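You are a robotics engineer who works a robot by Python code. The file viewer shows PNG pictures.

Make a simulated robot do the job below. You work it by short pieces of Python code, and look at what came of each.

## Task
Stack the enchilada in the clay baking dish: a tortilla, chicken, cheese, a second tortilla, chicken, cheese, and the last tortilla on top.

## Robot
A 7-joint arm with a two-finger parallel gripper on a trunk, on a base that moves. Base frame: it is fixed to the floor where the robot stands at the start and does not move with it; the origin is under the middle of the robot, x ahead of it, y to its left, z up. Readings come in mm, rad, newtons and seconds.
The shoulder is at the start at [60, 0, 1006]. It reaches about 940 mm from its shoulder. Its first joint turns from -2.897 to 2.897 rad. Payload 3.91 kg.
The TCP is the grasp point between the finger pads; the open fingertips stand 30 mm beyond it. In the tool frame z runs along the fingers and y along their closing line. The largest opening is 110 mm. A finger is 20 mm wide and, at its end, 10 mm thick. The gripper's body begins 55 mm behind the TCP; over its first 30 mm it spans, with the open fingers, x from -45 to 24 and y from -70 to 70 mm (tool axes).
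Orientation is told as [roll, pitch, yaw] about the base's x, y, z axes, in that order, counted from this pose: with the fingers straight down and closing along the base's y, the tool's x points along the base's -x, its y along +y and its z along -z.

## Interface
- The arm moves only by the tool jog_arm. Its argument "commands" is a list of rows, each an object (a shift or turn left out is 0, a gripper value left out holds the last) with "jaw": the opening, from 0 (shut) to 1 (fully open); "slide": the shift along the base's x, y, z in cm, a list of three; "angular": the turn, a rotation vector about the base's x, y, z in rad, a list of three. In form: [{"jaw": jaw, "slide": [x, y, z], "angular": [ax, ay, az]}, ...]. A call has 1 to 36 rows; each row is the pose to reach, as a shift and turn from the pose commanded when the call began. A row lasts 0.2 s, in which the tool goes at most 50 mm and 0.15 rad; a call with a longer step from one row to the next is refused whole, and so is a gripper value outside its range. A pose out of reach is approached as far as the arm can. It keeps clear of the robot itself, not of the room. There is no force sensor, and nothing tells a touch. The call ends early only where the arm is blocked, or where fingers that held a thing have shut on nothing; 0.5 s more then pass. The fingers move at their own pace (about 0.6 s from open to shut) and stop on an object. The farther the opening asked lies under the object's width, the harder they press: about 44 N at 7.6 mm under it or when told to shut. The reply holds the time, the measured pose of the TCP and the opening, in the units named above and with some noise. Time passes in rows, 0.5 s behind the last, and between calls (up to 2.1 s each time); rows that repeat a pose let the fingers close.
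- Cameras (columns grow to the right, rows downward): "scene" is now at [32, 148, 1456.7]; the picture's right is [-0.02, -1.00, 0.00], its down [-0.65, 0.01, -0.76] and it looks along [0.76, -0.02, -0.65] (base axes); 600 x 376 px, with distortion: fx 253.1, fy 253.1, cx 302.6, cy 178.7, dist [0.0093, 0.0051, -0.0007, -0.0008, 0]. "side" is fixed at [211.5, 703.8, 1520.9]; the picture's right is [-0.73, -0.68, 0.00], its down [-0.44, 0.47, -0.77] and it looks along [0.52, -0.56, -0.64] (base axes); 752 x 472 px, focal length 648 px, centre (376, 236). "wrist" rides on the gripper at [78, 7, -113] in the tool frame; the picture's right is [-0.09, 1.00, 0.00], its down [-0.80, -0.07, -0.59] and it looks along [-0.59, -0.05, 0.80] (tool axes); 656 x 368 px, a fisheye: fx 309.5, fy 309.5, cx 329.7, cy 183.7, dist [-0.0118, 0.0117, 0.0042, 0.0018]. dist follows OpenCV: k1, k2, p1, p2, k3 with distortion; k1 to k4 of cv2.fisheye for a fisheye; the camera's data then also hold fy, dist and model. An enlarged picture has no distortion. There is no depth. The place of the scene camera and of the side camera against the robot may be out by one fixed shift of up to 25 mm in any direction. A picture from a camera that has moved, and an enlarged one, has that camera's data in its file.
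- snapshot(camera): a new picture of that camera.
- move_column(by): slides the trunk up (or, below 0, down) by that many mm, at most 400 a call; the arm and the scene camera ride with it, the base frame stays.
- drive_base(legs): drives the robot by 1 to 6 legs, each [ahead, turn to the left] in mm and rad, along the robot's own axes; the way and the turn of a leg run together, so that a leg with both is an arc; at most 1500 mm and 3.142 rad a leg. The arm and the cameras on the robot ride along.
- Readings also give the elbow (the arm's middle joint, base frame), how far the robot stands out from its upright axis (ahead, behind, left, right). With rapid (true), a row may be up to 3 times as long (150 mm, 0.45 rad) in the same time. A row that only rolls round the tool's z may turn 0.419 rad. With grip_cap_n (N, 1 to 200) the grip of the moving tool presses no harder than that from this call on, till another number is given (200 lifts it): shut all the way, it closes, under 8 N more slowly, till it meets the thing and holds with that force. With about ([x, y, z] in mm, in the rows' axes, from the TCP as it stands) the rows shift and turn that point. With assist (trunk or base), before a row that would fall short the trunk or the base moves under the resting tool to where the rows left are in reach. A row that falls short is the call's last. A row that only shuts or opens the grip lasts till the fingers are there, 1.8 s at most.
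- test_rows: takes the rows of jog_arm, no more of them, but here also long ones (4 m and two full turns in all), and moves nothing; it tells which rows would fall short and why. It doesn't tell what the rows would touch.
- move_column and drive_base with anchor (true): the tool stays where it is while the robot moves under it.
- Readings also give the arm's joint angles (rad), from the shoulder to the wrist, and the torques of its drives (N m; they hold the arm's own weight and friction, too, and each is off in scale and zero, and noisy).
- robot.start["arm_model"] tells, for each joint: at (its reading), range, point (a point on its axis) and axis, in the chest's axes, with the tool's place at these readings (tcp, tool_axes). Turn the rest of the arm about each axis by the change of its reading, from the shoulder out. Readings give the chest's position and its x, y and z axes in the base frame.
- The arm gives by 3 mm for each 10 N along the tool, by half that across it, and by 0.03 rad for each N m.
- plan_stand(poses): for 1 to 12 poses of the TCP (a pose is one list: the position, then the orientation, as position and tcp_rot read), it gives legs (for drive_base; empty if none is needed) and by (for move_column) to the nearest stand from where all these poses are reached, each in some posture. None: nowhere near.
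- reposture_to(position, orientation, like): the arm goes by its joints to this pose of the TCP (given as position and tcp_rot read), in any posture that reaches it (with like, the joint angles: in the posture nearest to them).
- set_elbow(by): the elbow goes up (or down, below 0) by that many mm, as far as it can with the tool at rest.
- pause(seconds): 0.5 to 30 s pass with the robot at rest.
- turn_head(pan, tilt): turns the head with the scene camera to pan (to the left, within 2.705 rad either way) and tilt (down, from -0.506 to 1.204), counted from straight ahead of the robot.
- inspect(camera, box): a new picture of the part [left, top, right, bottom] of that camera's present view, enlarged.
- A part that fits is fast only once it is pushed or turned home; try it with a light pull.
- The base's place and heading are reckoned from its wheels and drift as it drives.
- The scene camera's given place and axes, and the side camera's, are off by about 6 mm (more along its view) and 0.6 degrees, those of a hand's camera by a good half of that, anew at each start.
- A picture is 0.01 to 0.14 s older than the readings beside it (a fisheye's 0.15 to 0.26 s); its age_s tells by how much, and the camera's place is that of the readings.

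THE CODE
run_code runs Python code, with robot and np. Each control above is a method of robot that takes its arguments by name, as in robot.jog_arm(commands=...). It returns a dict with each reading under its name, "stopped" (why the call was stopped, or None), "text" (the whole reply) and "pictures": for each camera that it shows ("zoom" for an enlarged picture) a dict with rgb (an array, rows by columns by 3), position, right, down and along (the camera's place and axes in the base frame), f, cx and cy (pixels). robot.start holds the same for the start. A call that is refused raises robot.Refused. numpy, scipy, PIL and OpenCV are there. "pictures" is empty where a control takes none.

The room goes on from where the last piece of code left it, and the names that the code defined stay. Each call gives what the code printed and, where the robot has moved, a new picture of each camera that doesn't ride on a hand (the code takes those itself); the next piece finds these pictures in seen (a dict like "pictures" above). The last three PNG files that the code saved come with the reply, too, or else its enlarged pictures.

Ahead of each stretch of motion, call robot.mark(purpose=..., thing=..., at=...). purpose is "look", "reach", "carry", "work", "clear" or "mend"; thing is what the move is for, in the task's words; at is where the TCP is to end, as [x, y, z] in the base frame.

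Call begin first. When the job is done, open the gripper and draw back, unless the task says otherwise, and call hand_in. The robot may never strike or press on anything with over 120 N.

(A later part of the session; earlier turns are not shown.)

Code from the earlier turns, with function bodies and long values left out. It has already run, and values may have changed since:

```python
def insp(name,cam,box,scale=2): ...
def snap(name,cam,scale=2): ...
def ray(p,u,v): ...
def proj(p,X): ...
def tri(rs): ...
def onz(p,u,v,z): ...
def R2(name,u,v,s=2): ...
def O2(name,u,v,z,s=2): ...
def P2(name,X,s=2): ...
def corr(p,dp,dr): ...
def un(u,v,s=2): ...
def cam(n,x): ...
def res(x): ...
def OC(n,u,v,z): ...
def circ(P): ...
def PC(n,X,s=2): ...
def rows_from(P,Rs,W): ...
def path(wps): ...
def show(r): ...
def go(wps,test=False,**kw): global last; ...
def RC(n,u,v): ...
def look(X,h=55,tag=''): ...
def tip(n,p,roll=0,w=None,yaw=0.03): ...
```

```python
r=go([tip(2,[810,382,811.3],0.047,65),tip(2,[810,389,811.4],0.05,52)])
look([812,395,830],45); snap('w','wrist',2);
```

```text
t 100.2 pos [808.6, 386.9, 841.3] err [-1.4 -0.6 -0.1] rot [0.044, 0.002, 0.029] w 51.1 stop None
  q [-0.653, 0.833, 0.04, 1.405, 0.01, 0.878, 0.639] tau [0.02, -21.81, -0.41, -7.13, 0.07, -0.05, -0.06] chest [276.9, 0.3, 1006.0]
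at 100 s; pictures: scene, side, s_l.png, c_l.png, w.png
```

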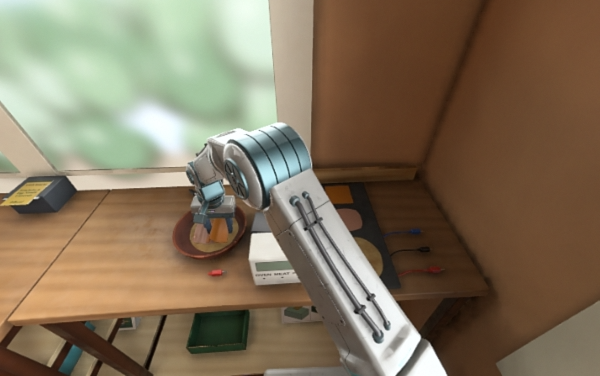

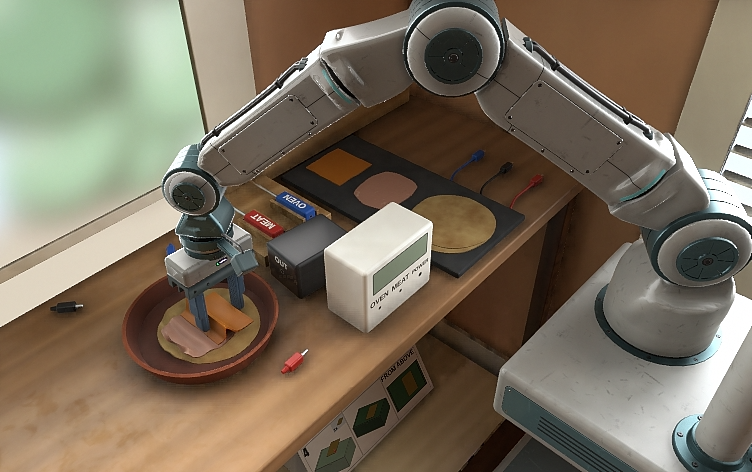

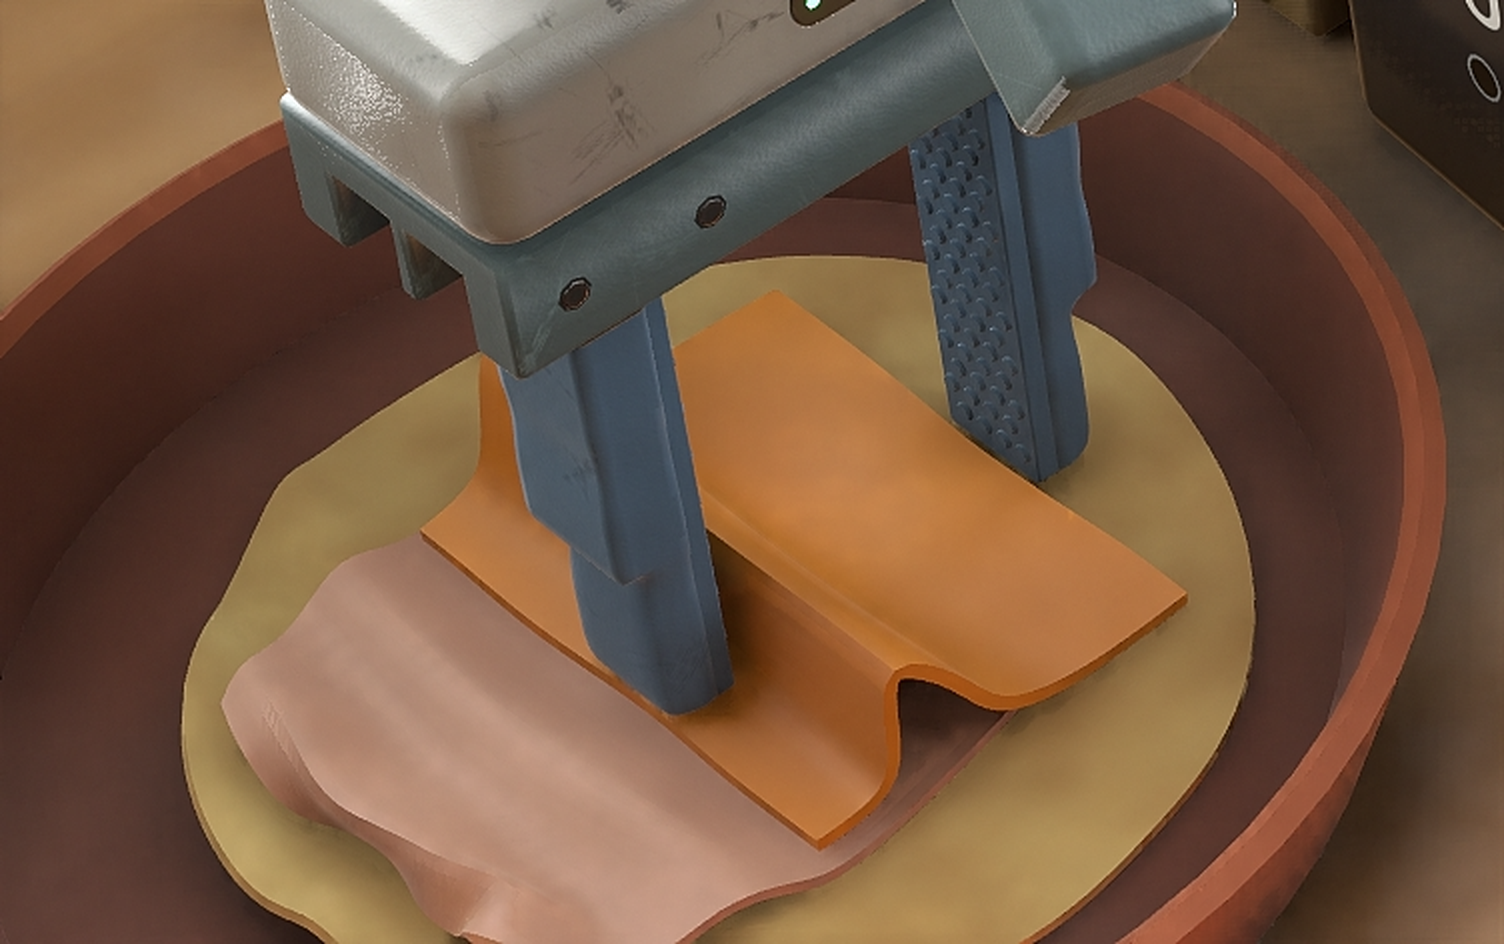

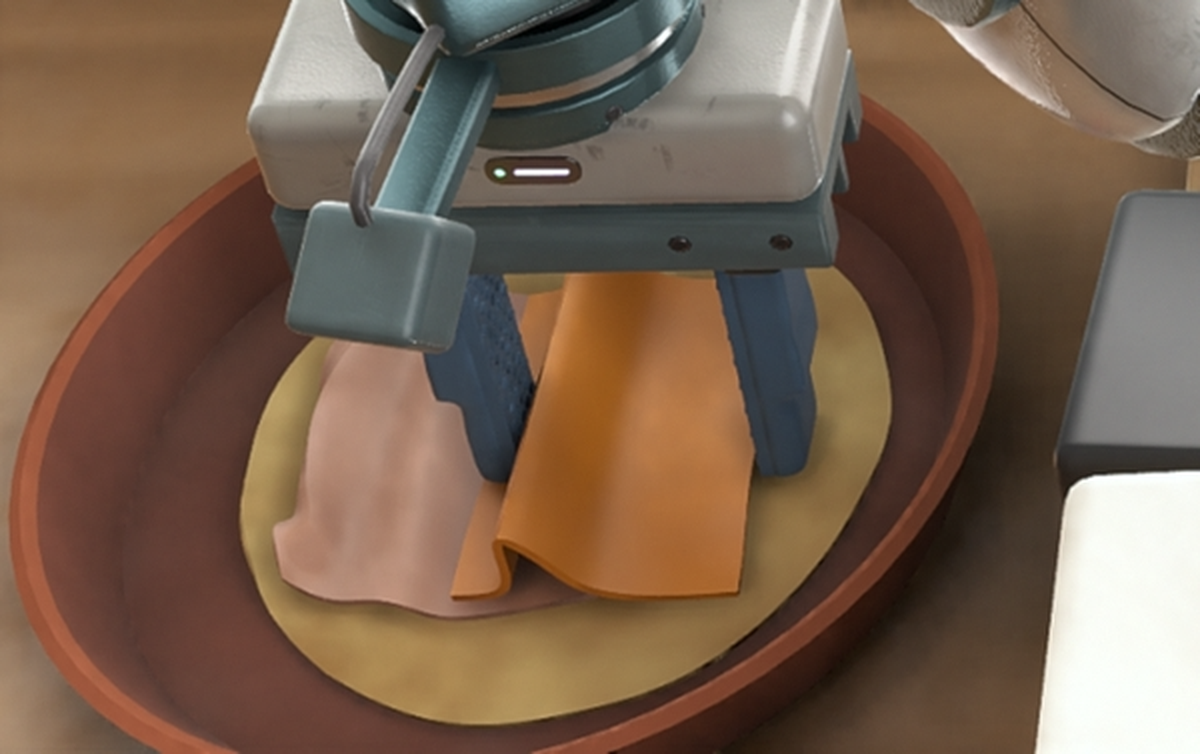

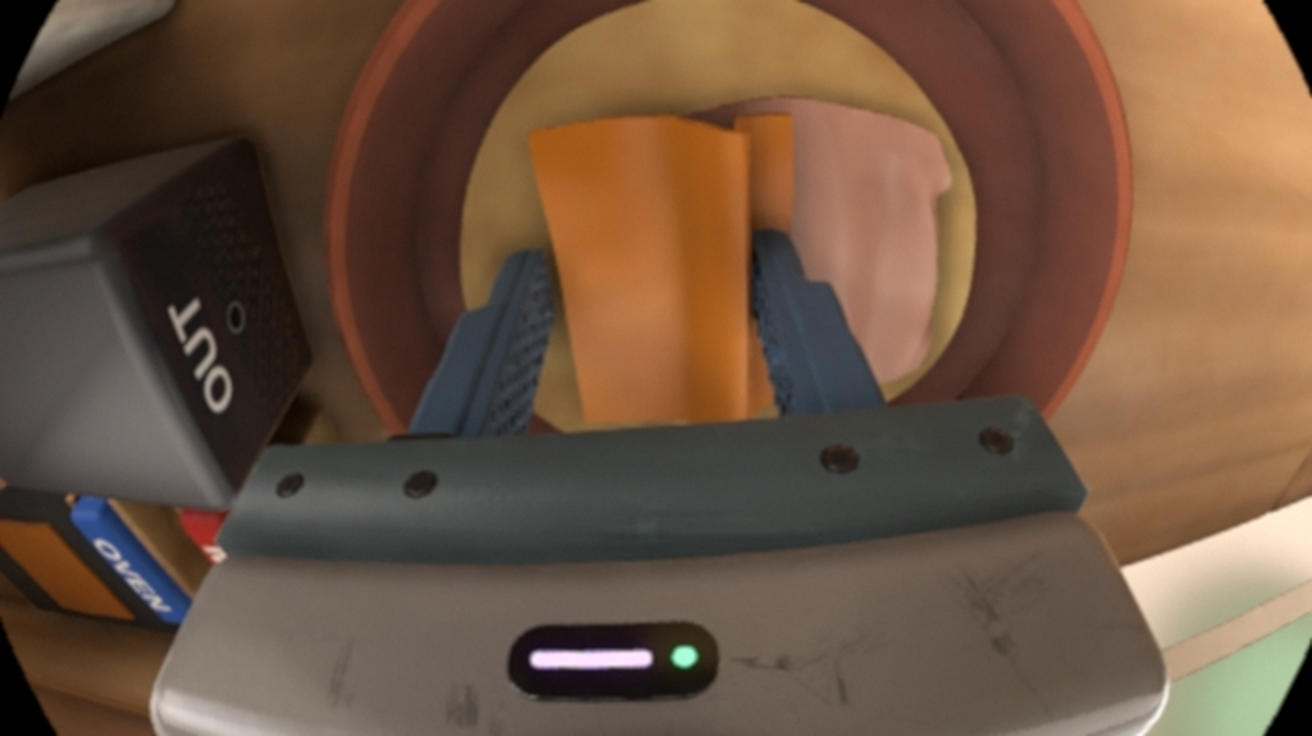

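```python
r=go([tip(1,[810,389,810.6],0.062,52),tip(4,[810,398,810.6],0.048,70)])
look([812,405,830],45); snap('w','wrist',2);
```

```text
t 101.5 pos [809.4, 394.4, 840.8] err [-0.6 -2.2  0.2] rot [0.047, 0.0, 0.032] w 70.6 stop None
  q [-0.665, 0.846, 0.04, 1.382, 0.01, 0.885, 0.648] tau [0.11, -20.67, -0.38, -6.99, 0.14, -0.18, -0.03] chest [276.6, 0.3, 1006.0]
at 101 s; pictures: scene, side, s_l.png, c_l.png, w.png
```

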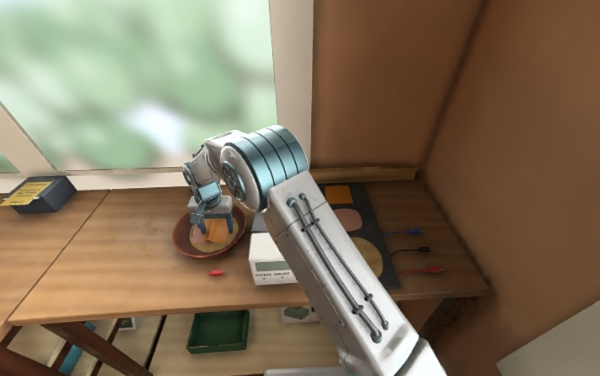

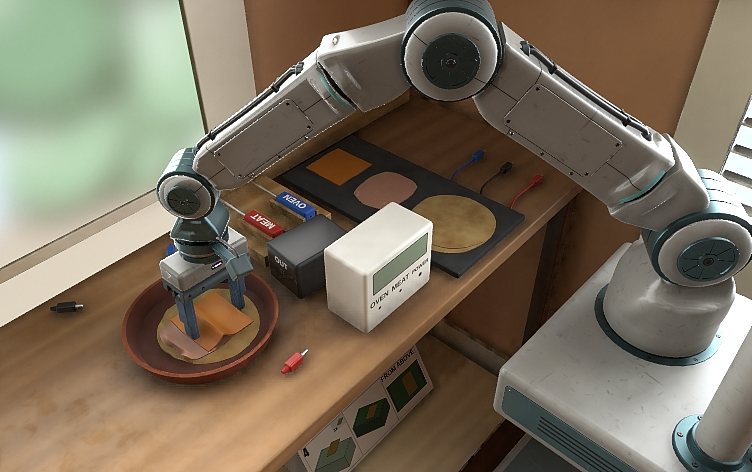

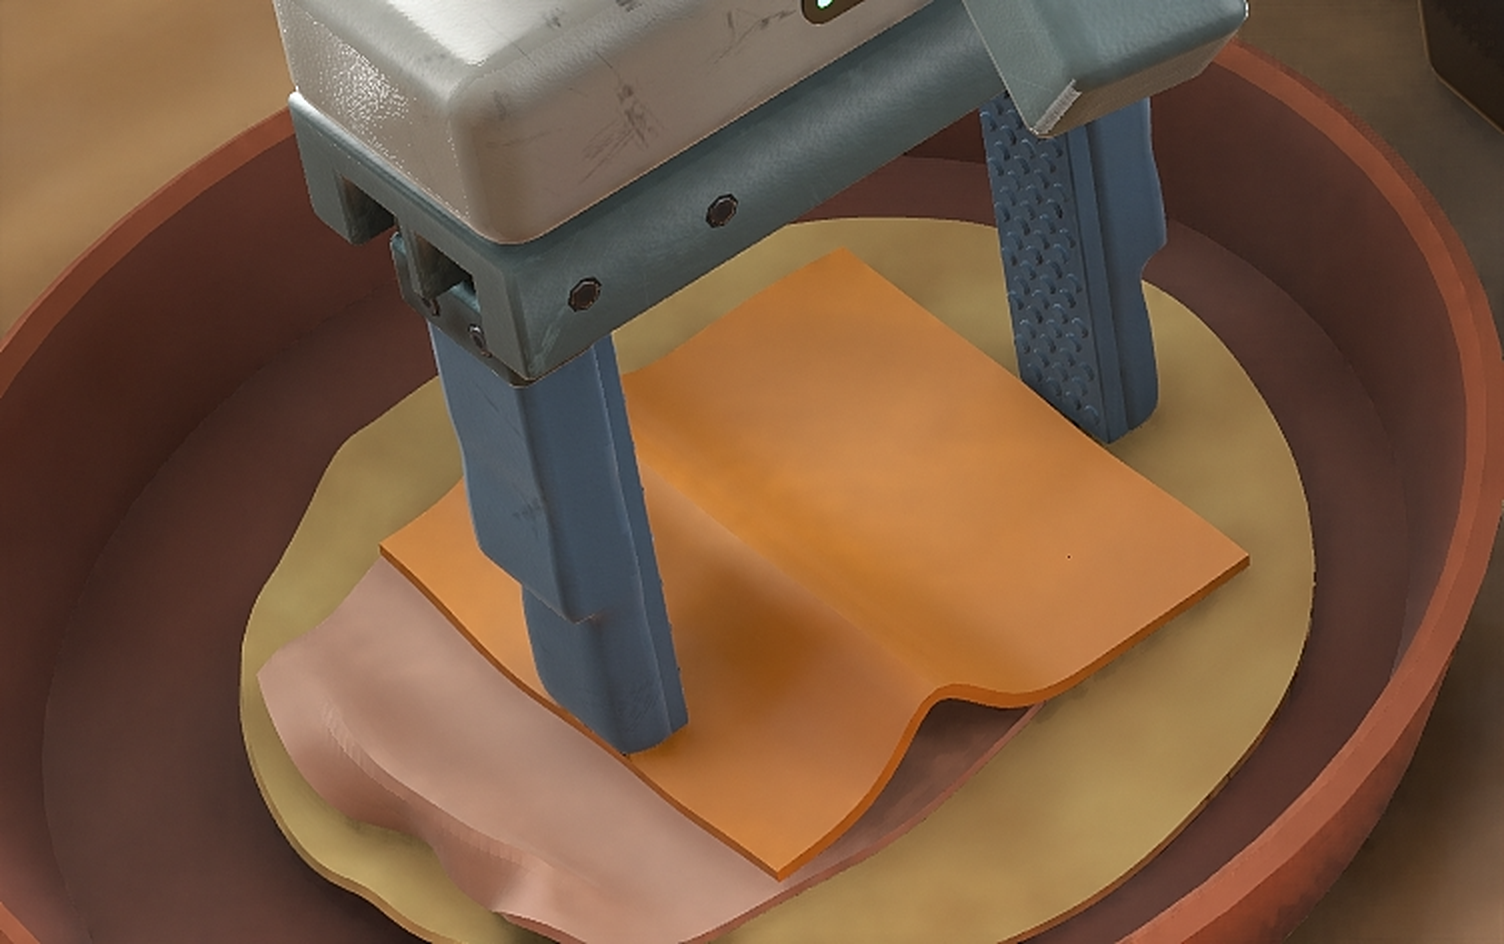

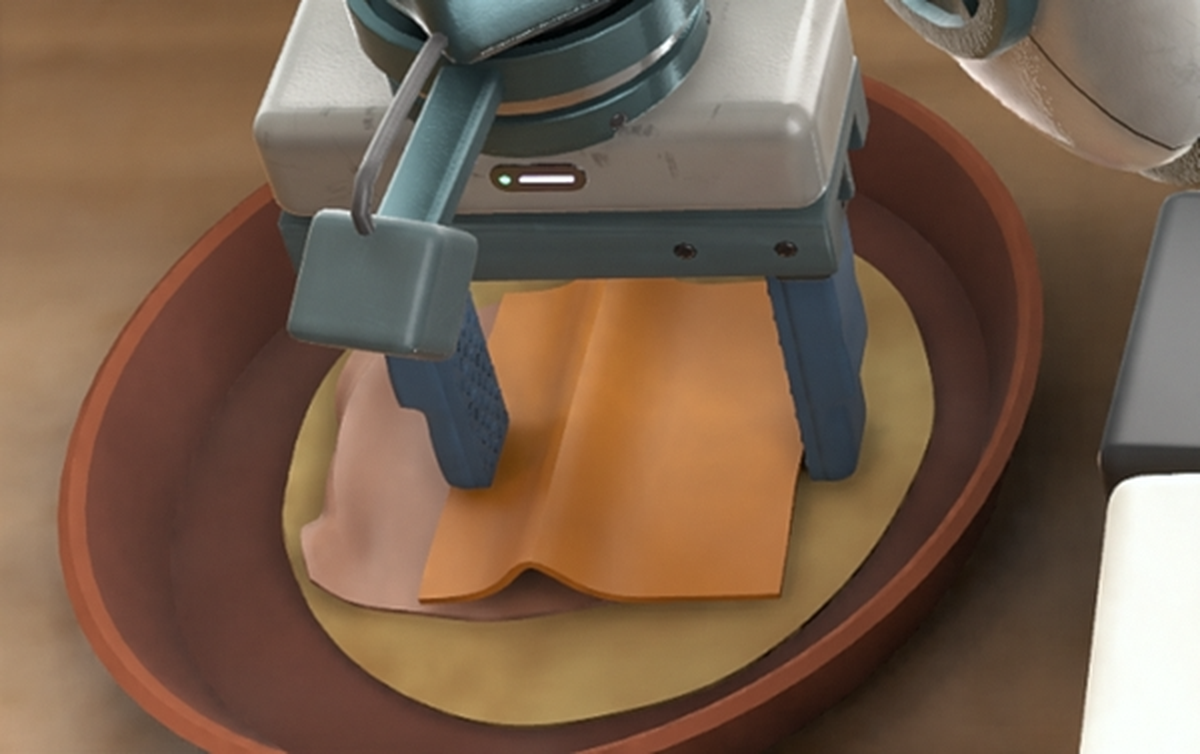

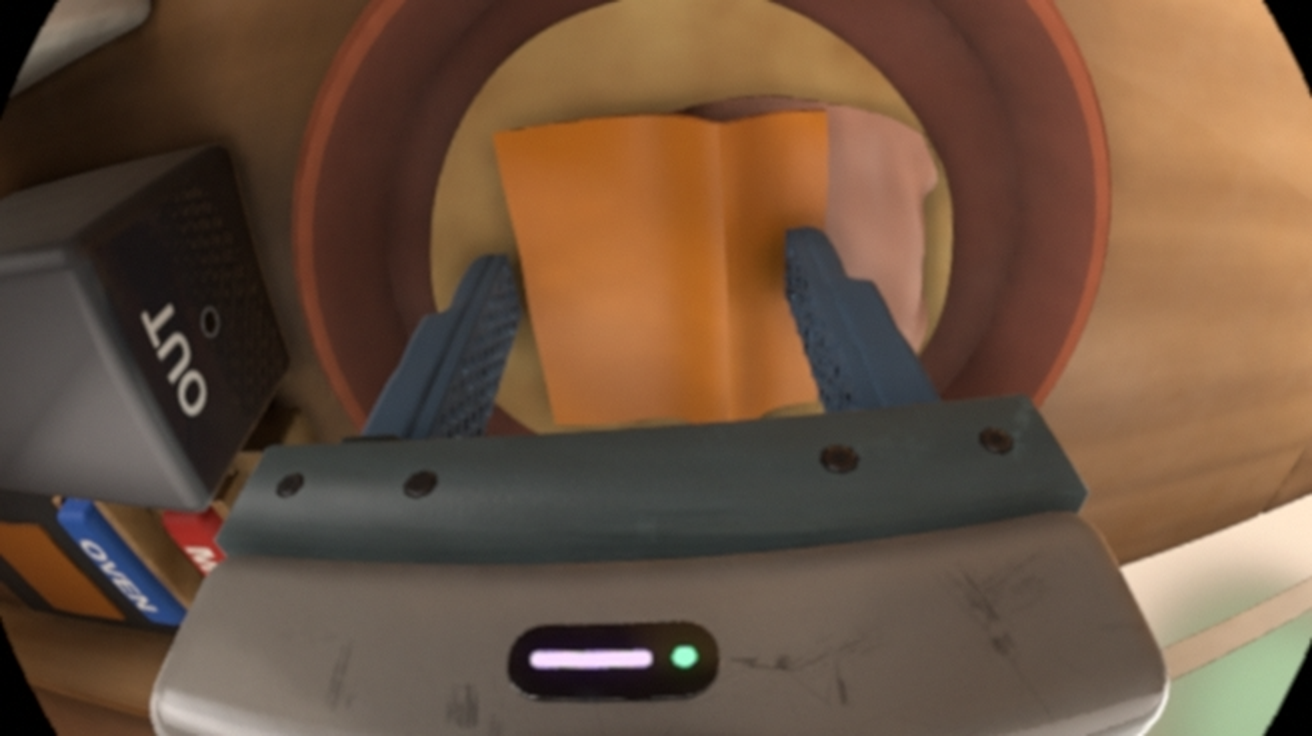

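```python
r=go([tip(2,[810,402.5,810.5],0.043,78)])
robot.mark(purpose='reach',thing='second tortilla',at=[699,18,846])
r=go([(2,[810,400,876],[0.02,0,0.03],76),(3,[797,340,965],[0,0,0.03],66),(7,[725,75,978],None,50),(3,[702,22,915],None,50),(4,[699,18.5,848.5],None,50)])
insp('s_t','side',[145,275,280,372]); insp('c_t','scene',[178,208,246,258]); snap('w','wrist');
```

```text
t 102.2 pos [810.3, 401.1, 841.6] err [ 0.3 -0.1  1.1] rot [0.04, -0.002, 0.031] w 78.2 stop None
  q [-0.674, 0.855, 0.037, 1.363, 0.007, 0.899, 0.658] tau [-0.13, -20.8, 0.07, -6.57, 0.25, -0.27, -0.07] chest [276.7, 0.2, 1006.0]
t 106.3 pos [697.3, 18.3, 848.3] err [-1.7 -0.2 -0.2] rot [0.002, 0.002, 0.027] w 50.3 stop None
  q [-0.147, 0.361, -0.101, 2.313, 0.079, 0.471, -0.049] tau [0.36, -13.47, -1.06, -4.76, 0.02, -0.02, -0.09] chest [276.9, 0.2, 1006.0]
at 106 s; pictures: scene, side, s_t.png, c_t.png, w.png
```

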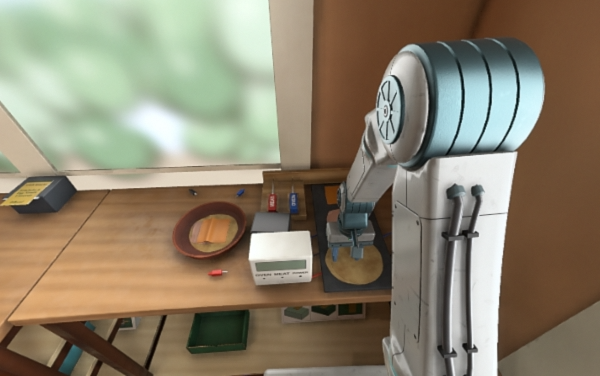

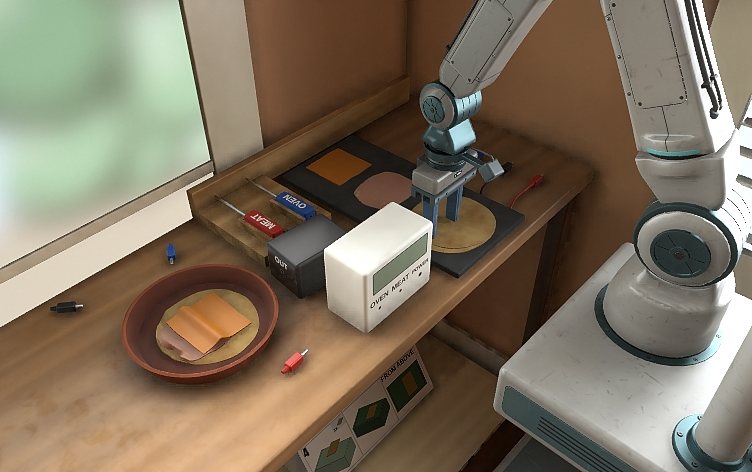

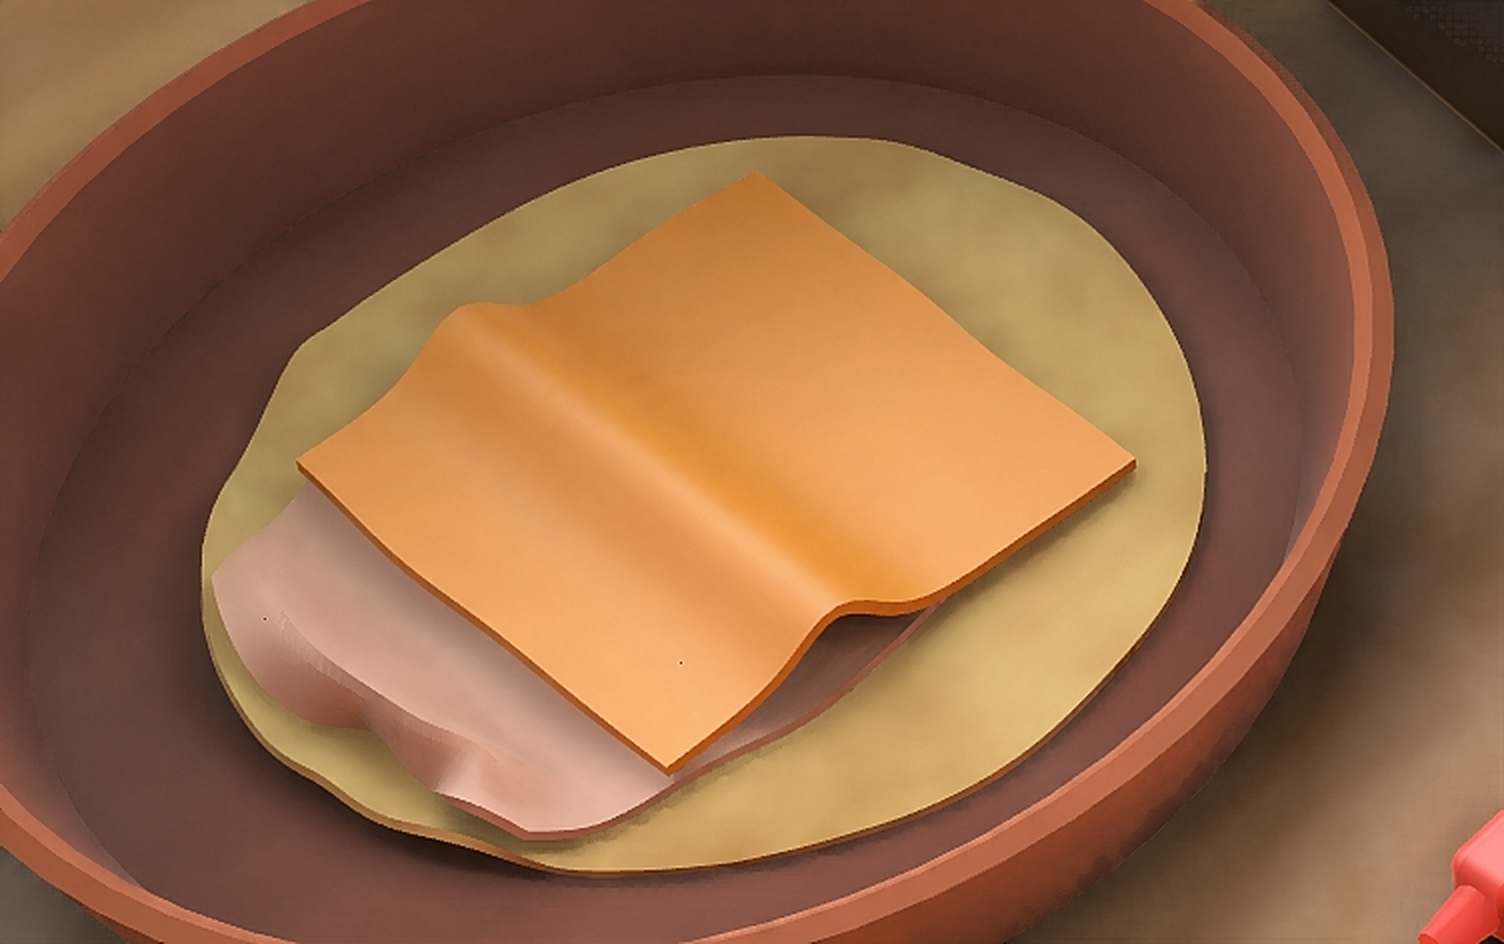

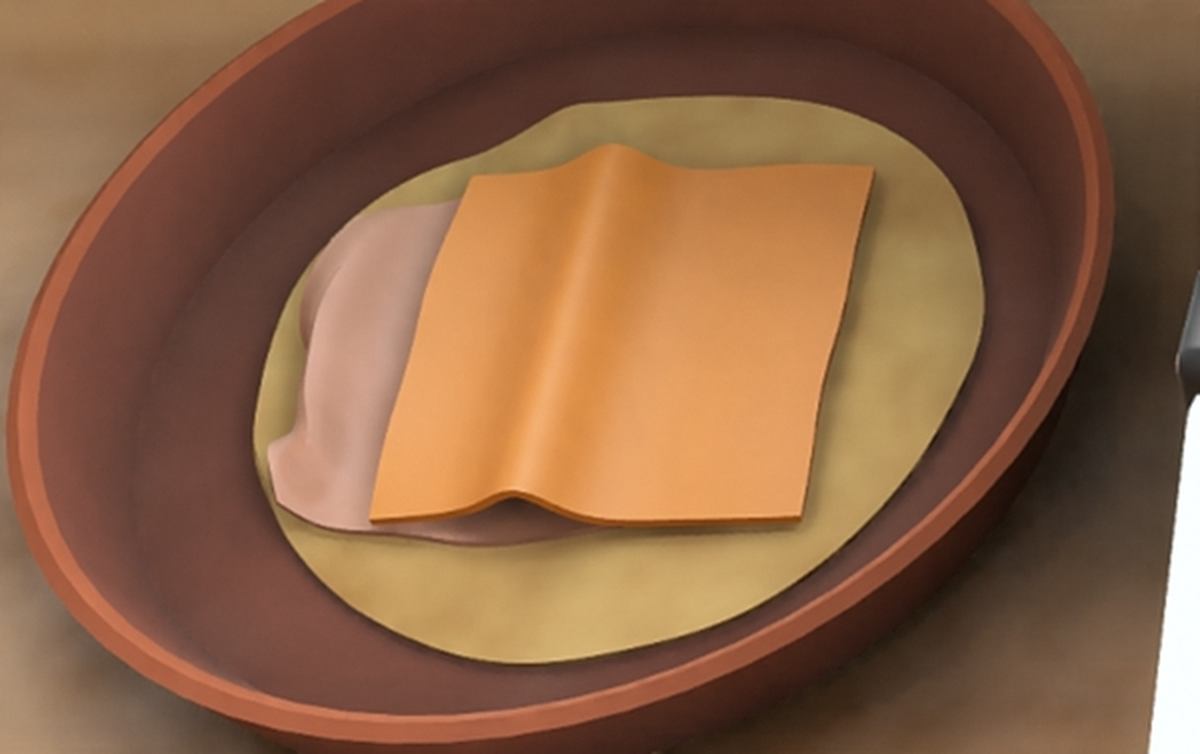

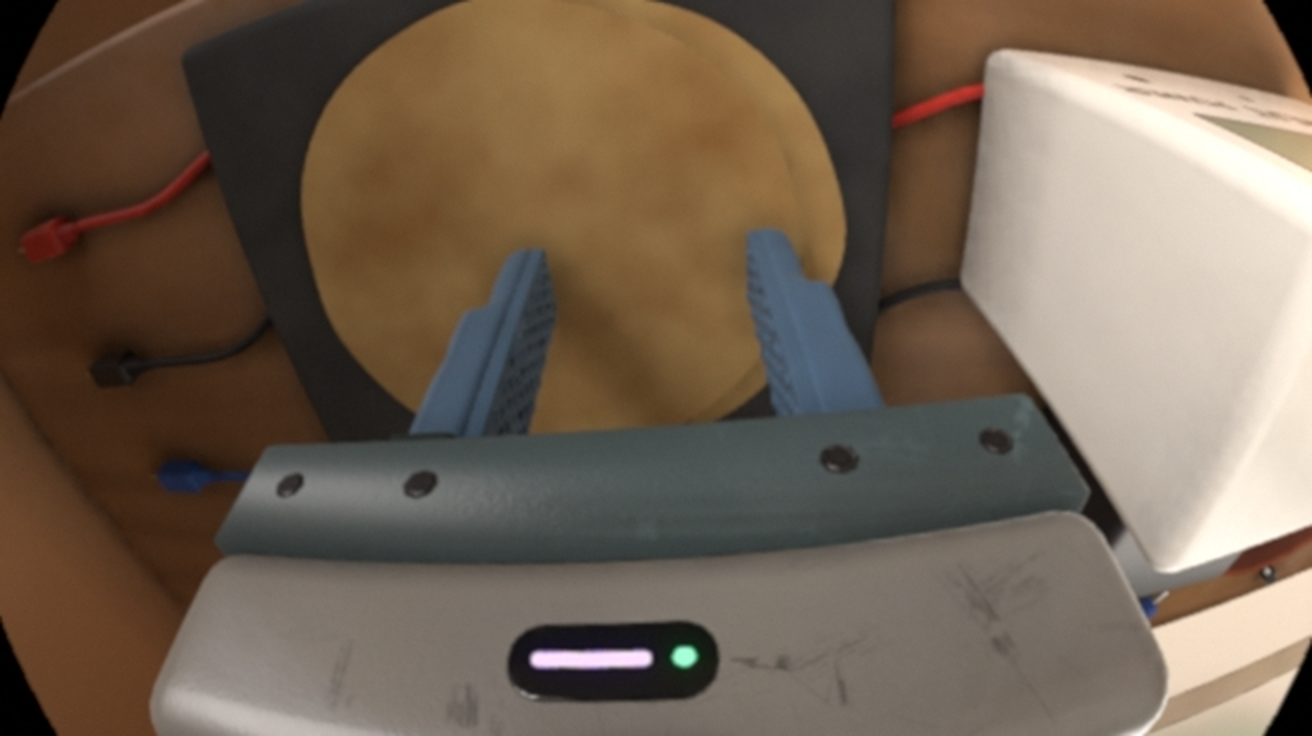

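```python
print('tort',circ([OC('c_t',*p,810.5) for p in [(253,430),(290,295),(400,185),(730,96),(900,135),(985,300),(915,465),(740,612),(530,663),(330,590)]]))
print('cheese',[OC('c_t',*p,814) for p in [(371,519),(801,516),(874,168),(471,177)]],'chick',OC('c_t',303,400,817))
r=go([(1,[699,18.5,843.8],None,50)])
r=go([(1,None,None,0)],grip_cap_n=10)
insp('s_f3','side',[390,160,515,260]); snap('w','wrist');
```

```text
tort (array([810.3, 408.6]), np.float64(72.8), np.float64(1.55))
cheese [array([767.9, 446.4, 814. ]), array([766.1, 362.3, 814. ]), array([855.3, 365. , 814. ]), array([855.4, 450.5, 814. ])] chick [795.  466.9 817. ]
t 106.9 pos [697.9, 17.9, 845.4] err [-1.1 -0.6  1.6] rot [0.002, 0.0, 0.027] w 50.3 stop None
  q [-0.141, 0.368, -0.098, 2.314, 0.08, 0.461, -0.054] tau [1.26, -10.12, -1.51, -3.64, -0.08, -0.26, -0.13] chest [276.4, 0.4, 1006.2]
t 111.1 pos [698.9, 18.0, 844.7] err [-0.1 -0.5  0.9] rot [0.001, -0.003, 0.03] w 3.4 stop None
  q [-0.143, 0.368, -0.098, 2.314, 0.08, 0.459, -0.054] tau [-0.01, -10.81, -1.06, -3.59, 0.04, -0.08, -0.03] chest [276.5, 0.2, 1006.0]
at 111 s; pictures: scene, side, s_f3.png, w.png
```

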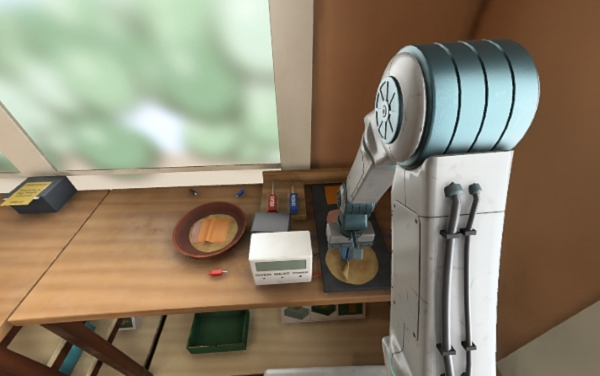

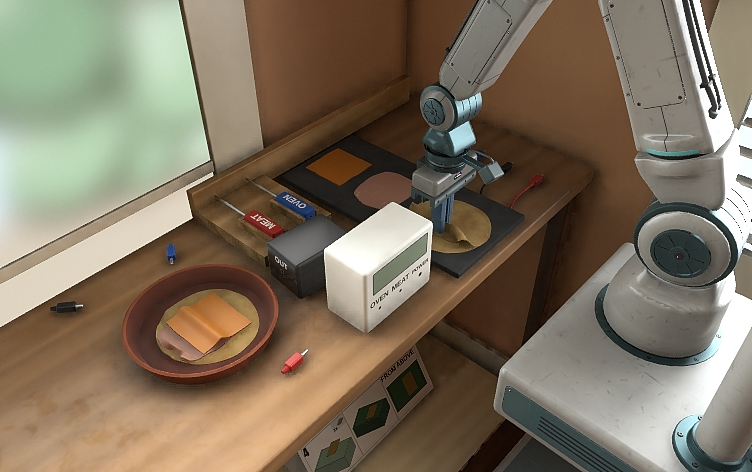

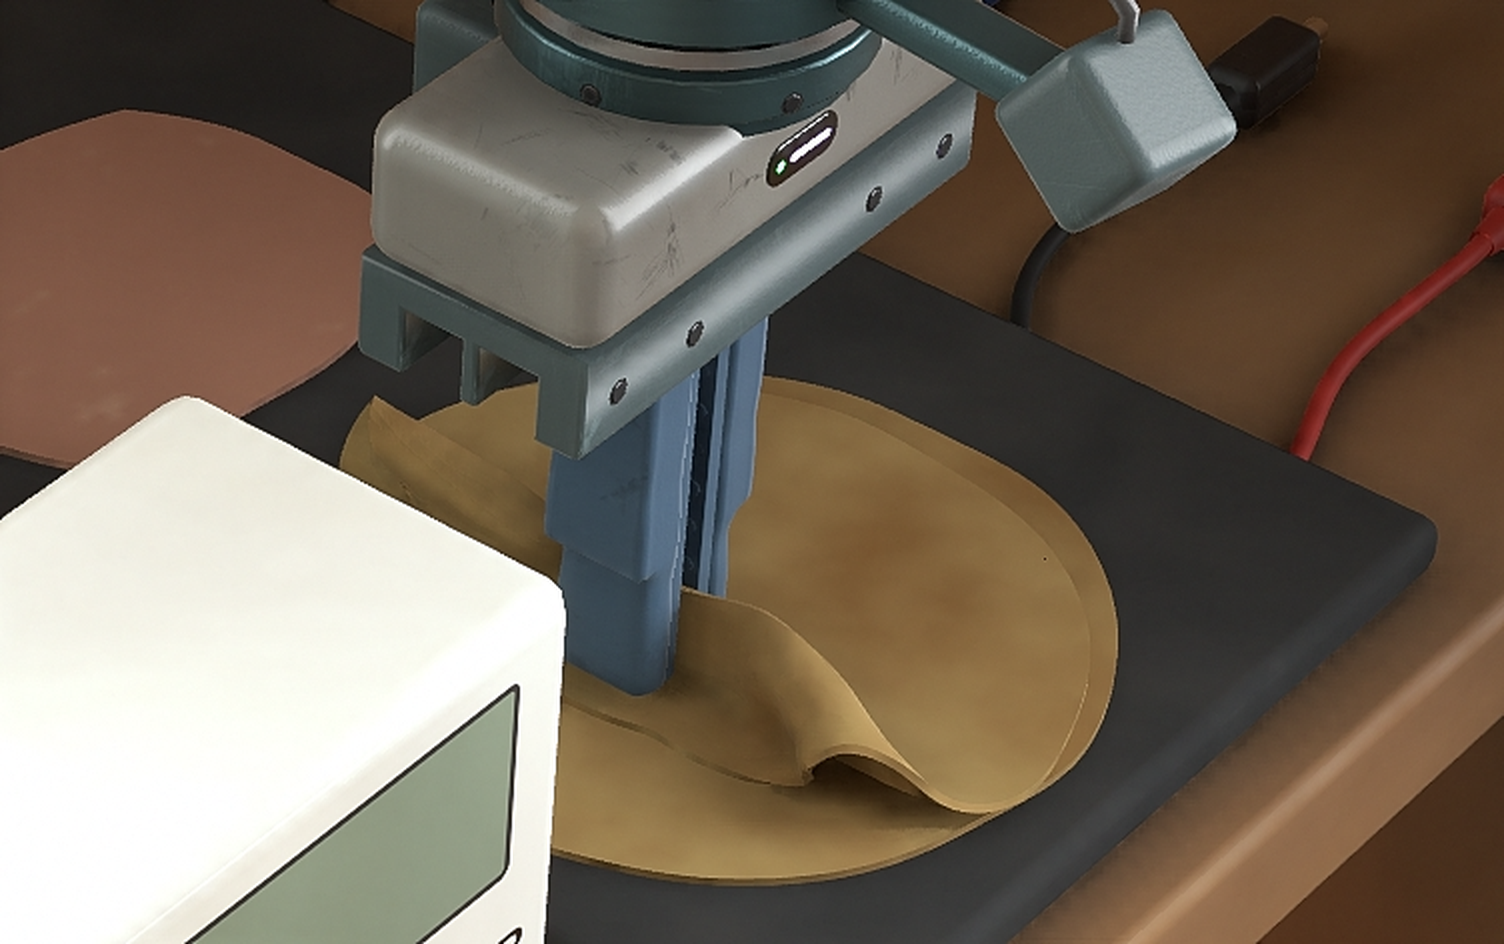

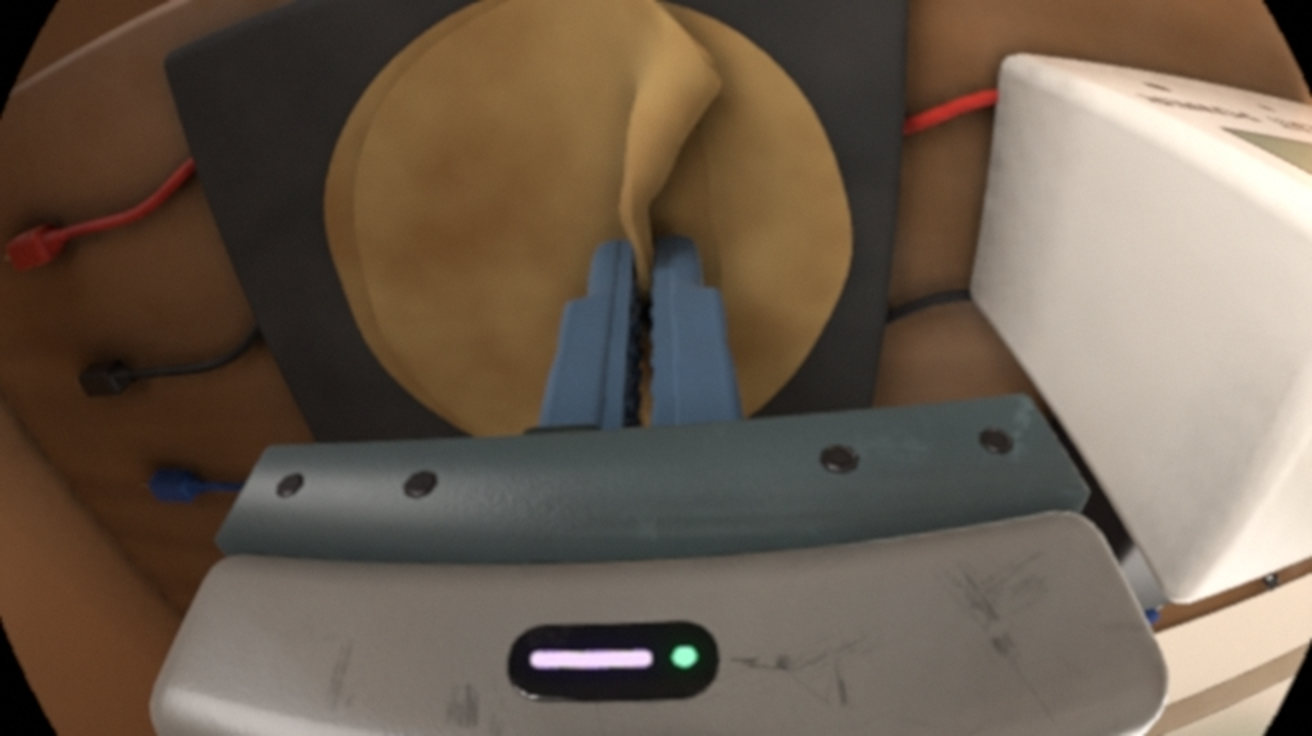

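```python
robot.mark(purpose='carry',thing='second tortilla',at=[811,440,845])
r=go([(2,[699,18,872],None,None),(5,[712,35,1005],None,None),(3,[750,115,1047],None,None),(4,[792,270,1040],None,None),(3,[810,338,997],None,None),(3,[813,347,922],None,None),
      tip(2,[813,362,877]),tip(2,[813,392,861]),tip(2,[812,417,846],0.12),tip(3,[812,430,838],0.3)])
look([812,410,830],55); snap('w','wrist',1);
```

```text
t 117.4 pos [811.7, 419.8, 866.1] err [-0.6 -1.3 -0.6] rot [0.302, -0.001, 0.028] w 3.5 stop None
  q [-0.522, 0.798, 0.206, 1.442, 0.145, 0.74, 0.52] tau [0.44, -21.82, 1.12, -7.3, 0.34, -0.28, -0.1] chest [278.1, -0.3, 1005.4]
at 117 s; pictures: scene, side, s_l.png, c_l.png, w.png
```

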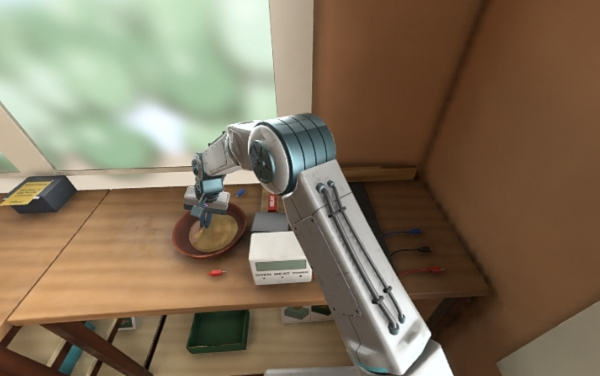

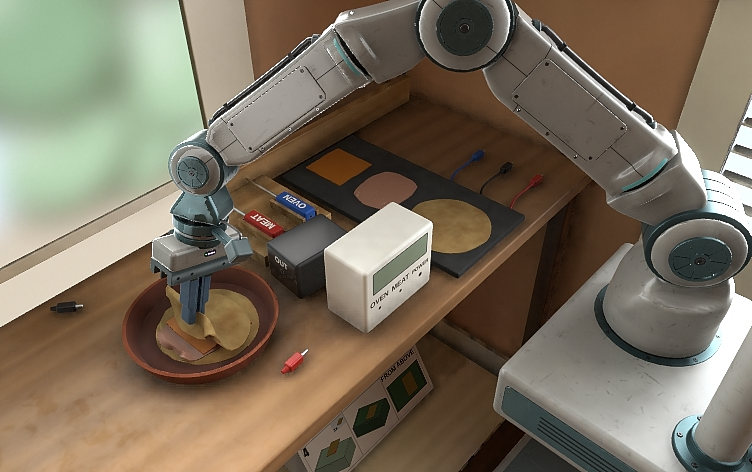

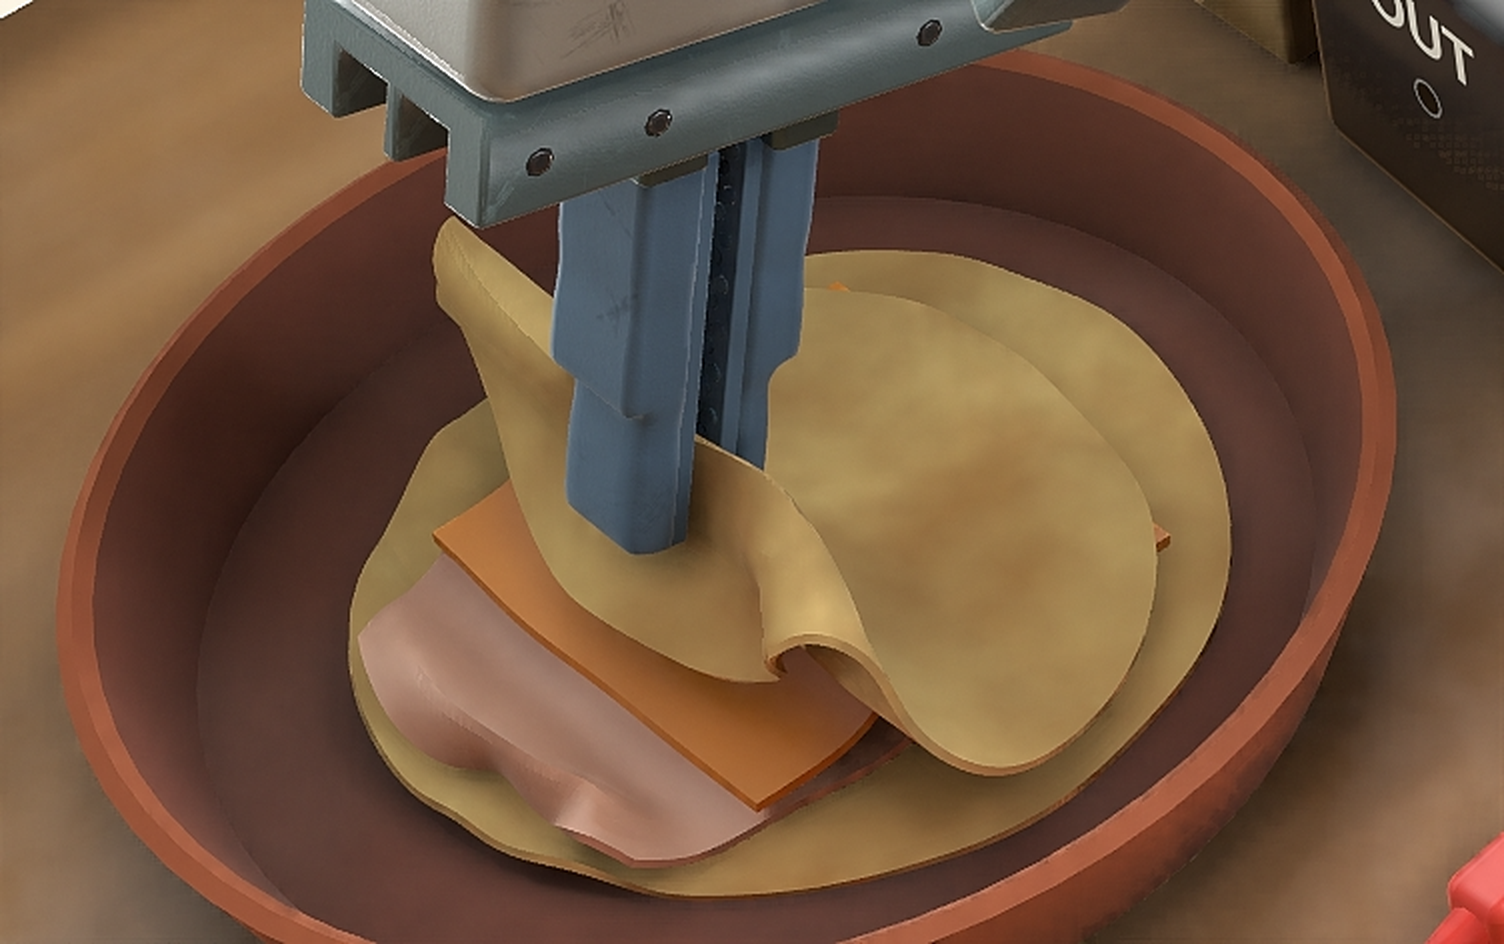

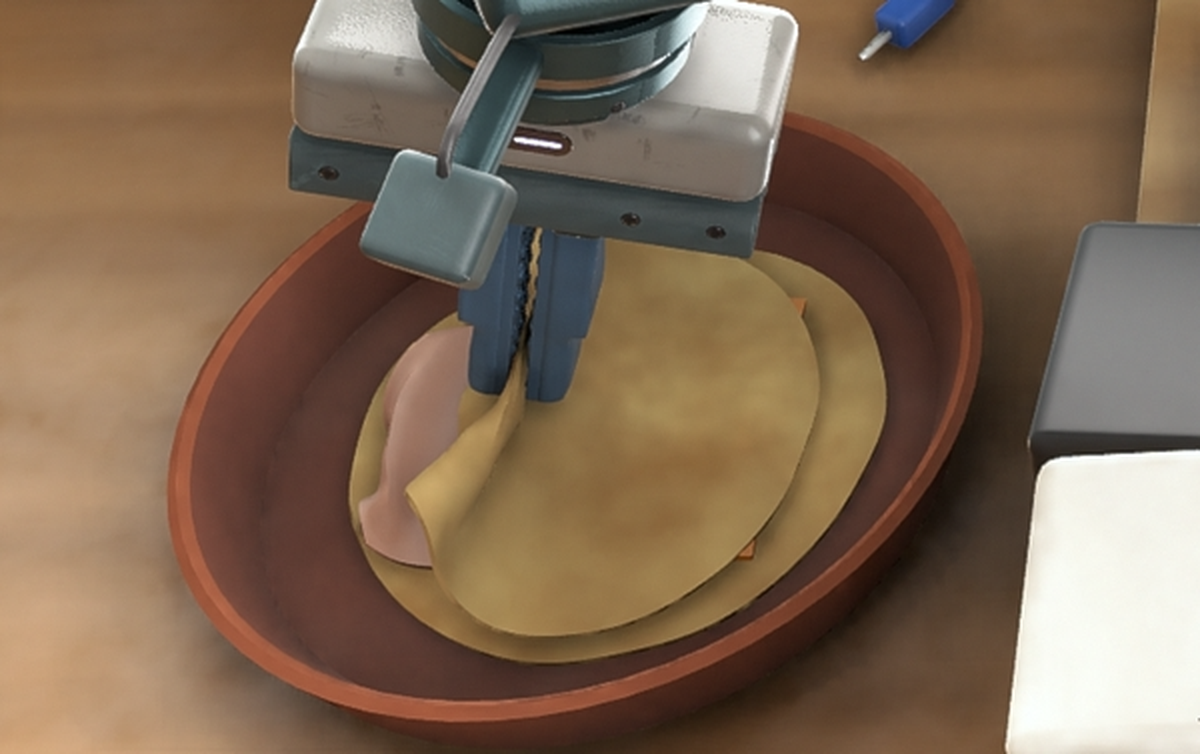

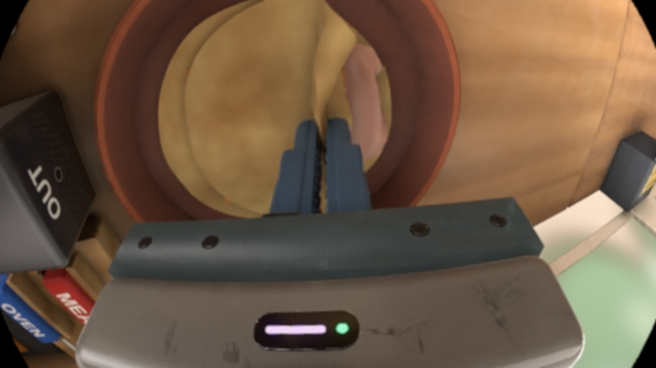

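```python
r=go([tip(2,[812,428,826],0.25),tip(2,[812,422,819],0.08),tip(2,[812,421,814.6],0.0)])
look([812,410,830],55);
```

```text
t 119.0 pos [811.1, 420.6, 846.1] err [-0.9 -0.4  1.5] rot [-0.002, 0.0, 0.03] w 3.5 stop None
  q [-0.717, 0.899, 0.024, 1.258, -0.024, 0.986, 0.712] tau [0.07, -22.22, -1.22, -6.93, -0.14, 0.11, -0.04] chest [277.9, -0.3, 1005.4]
at 119 s; pictures: scene, side, s_l.png, c_l.png
```

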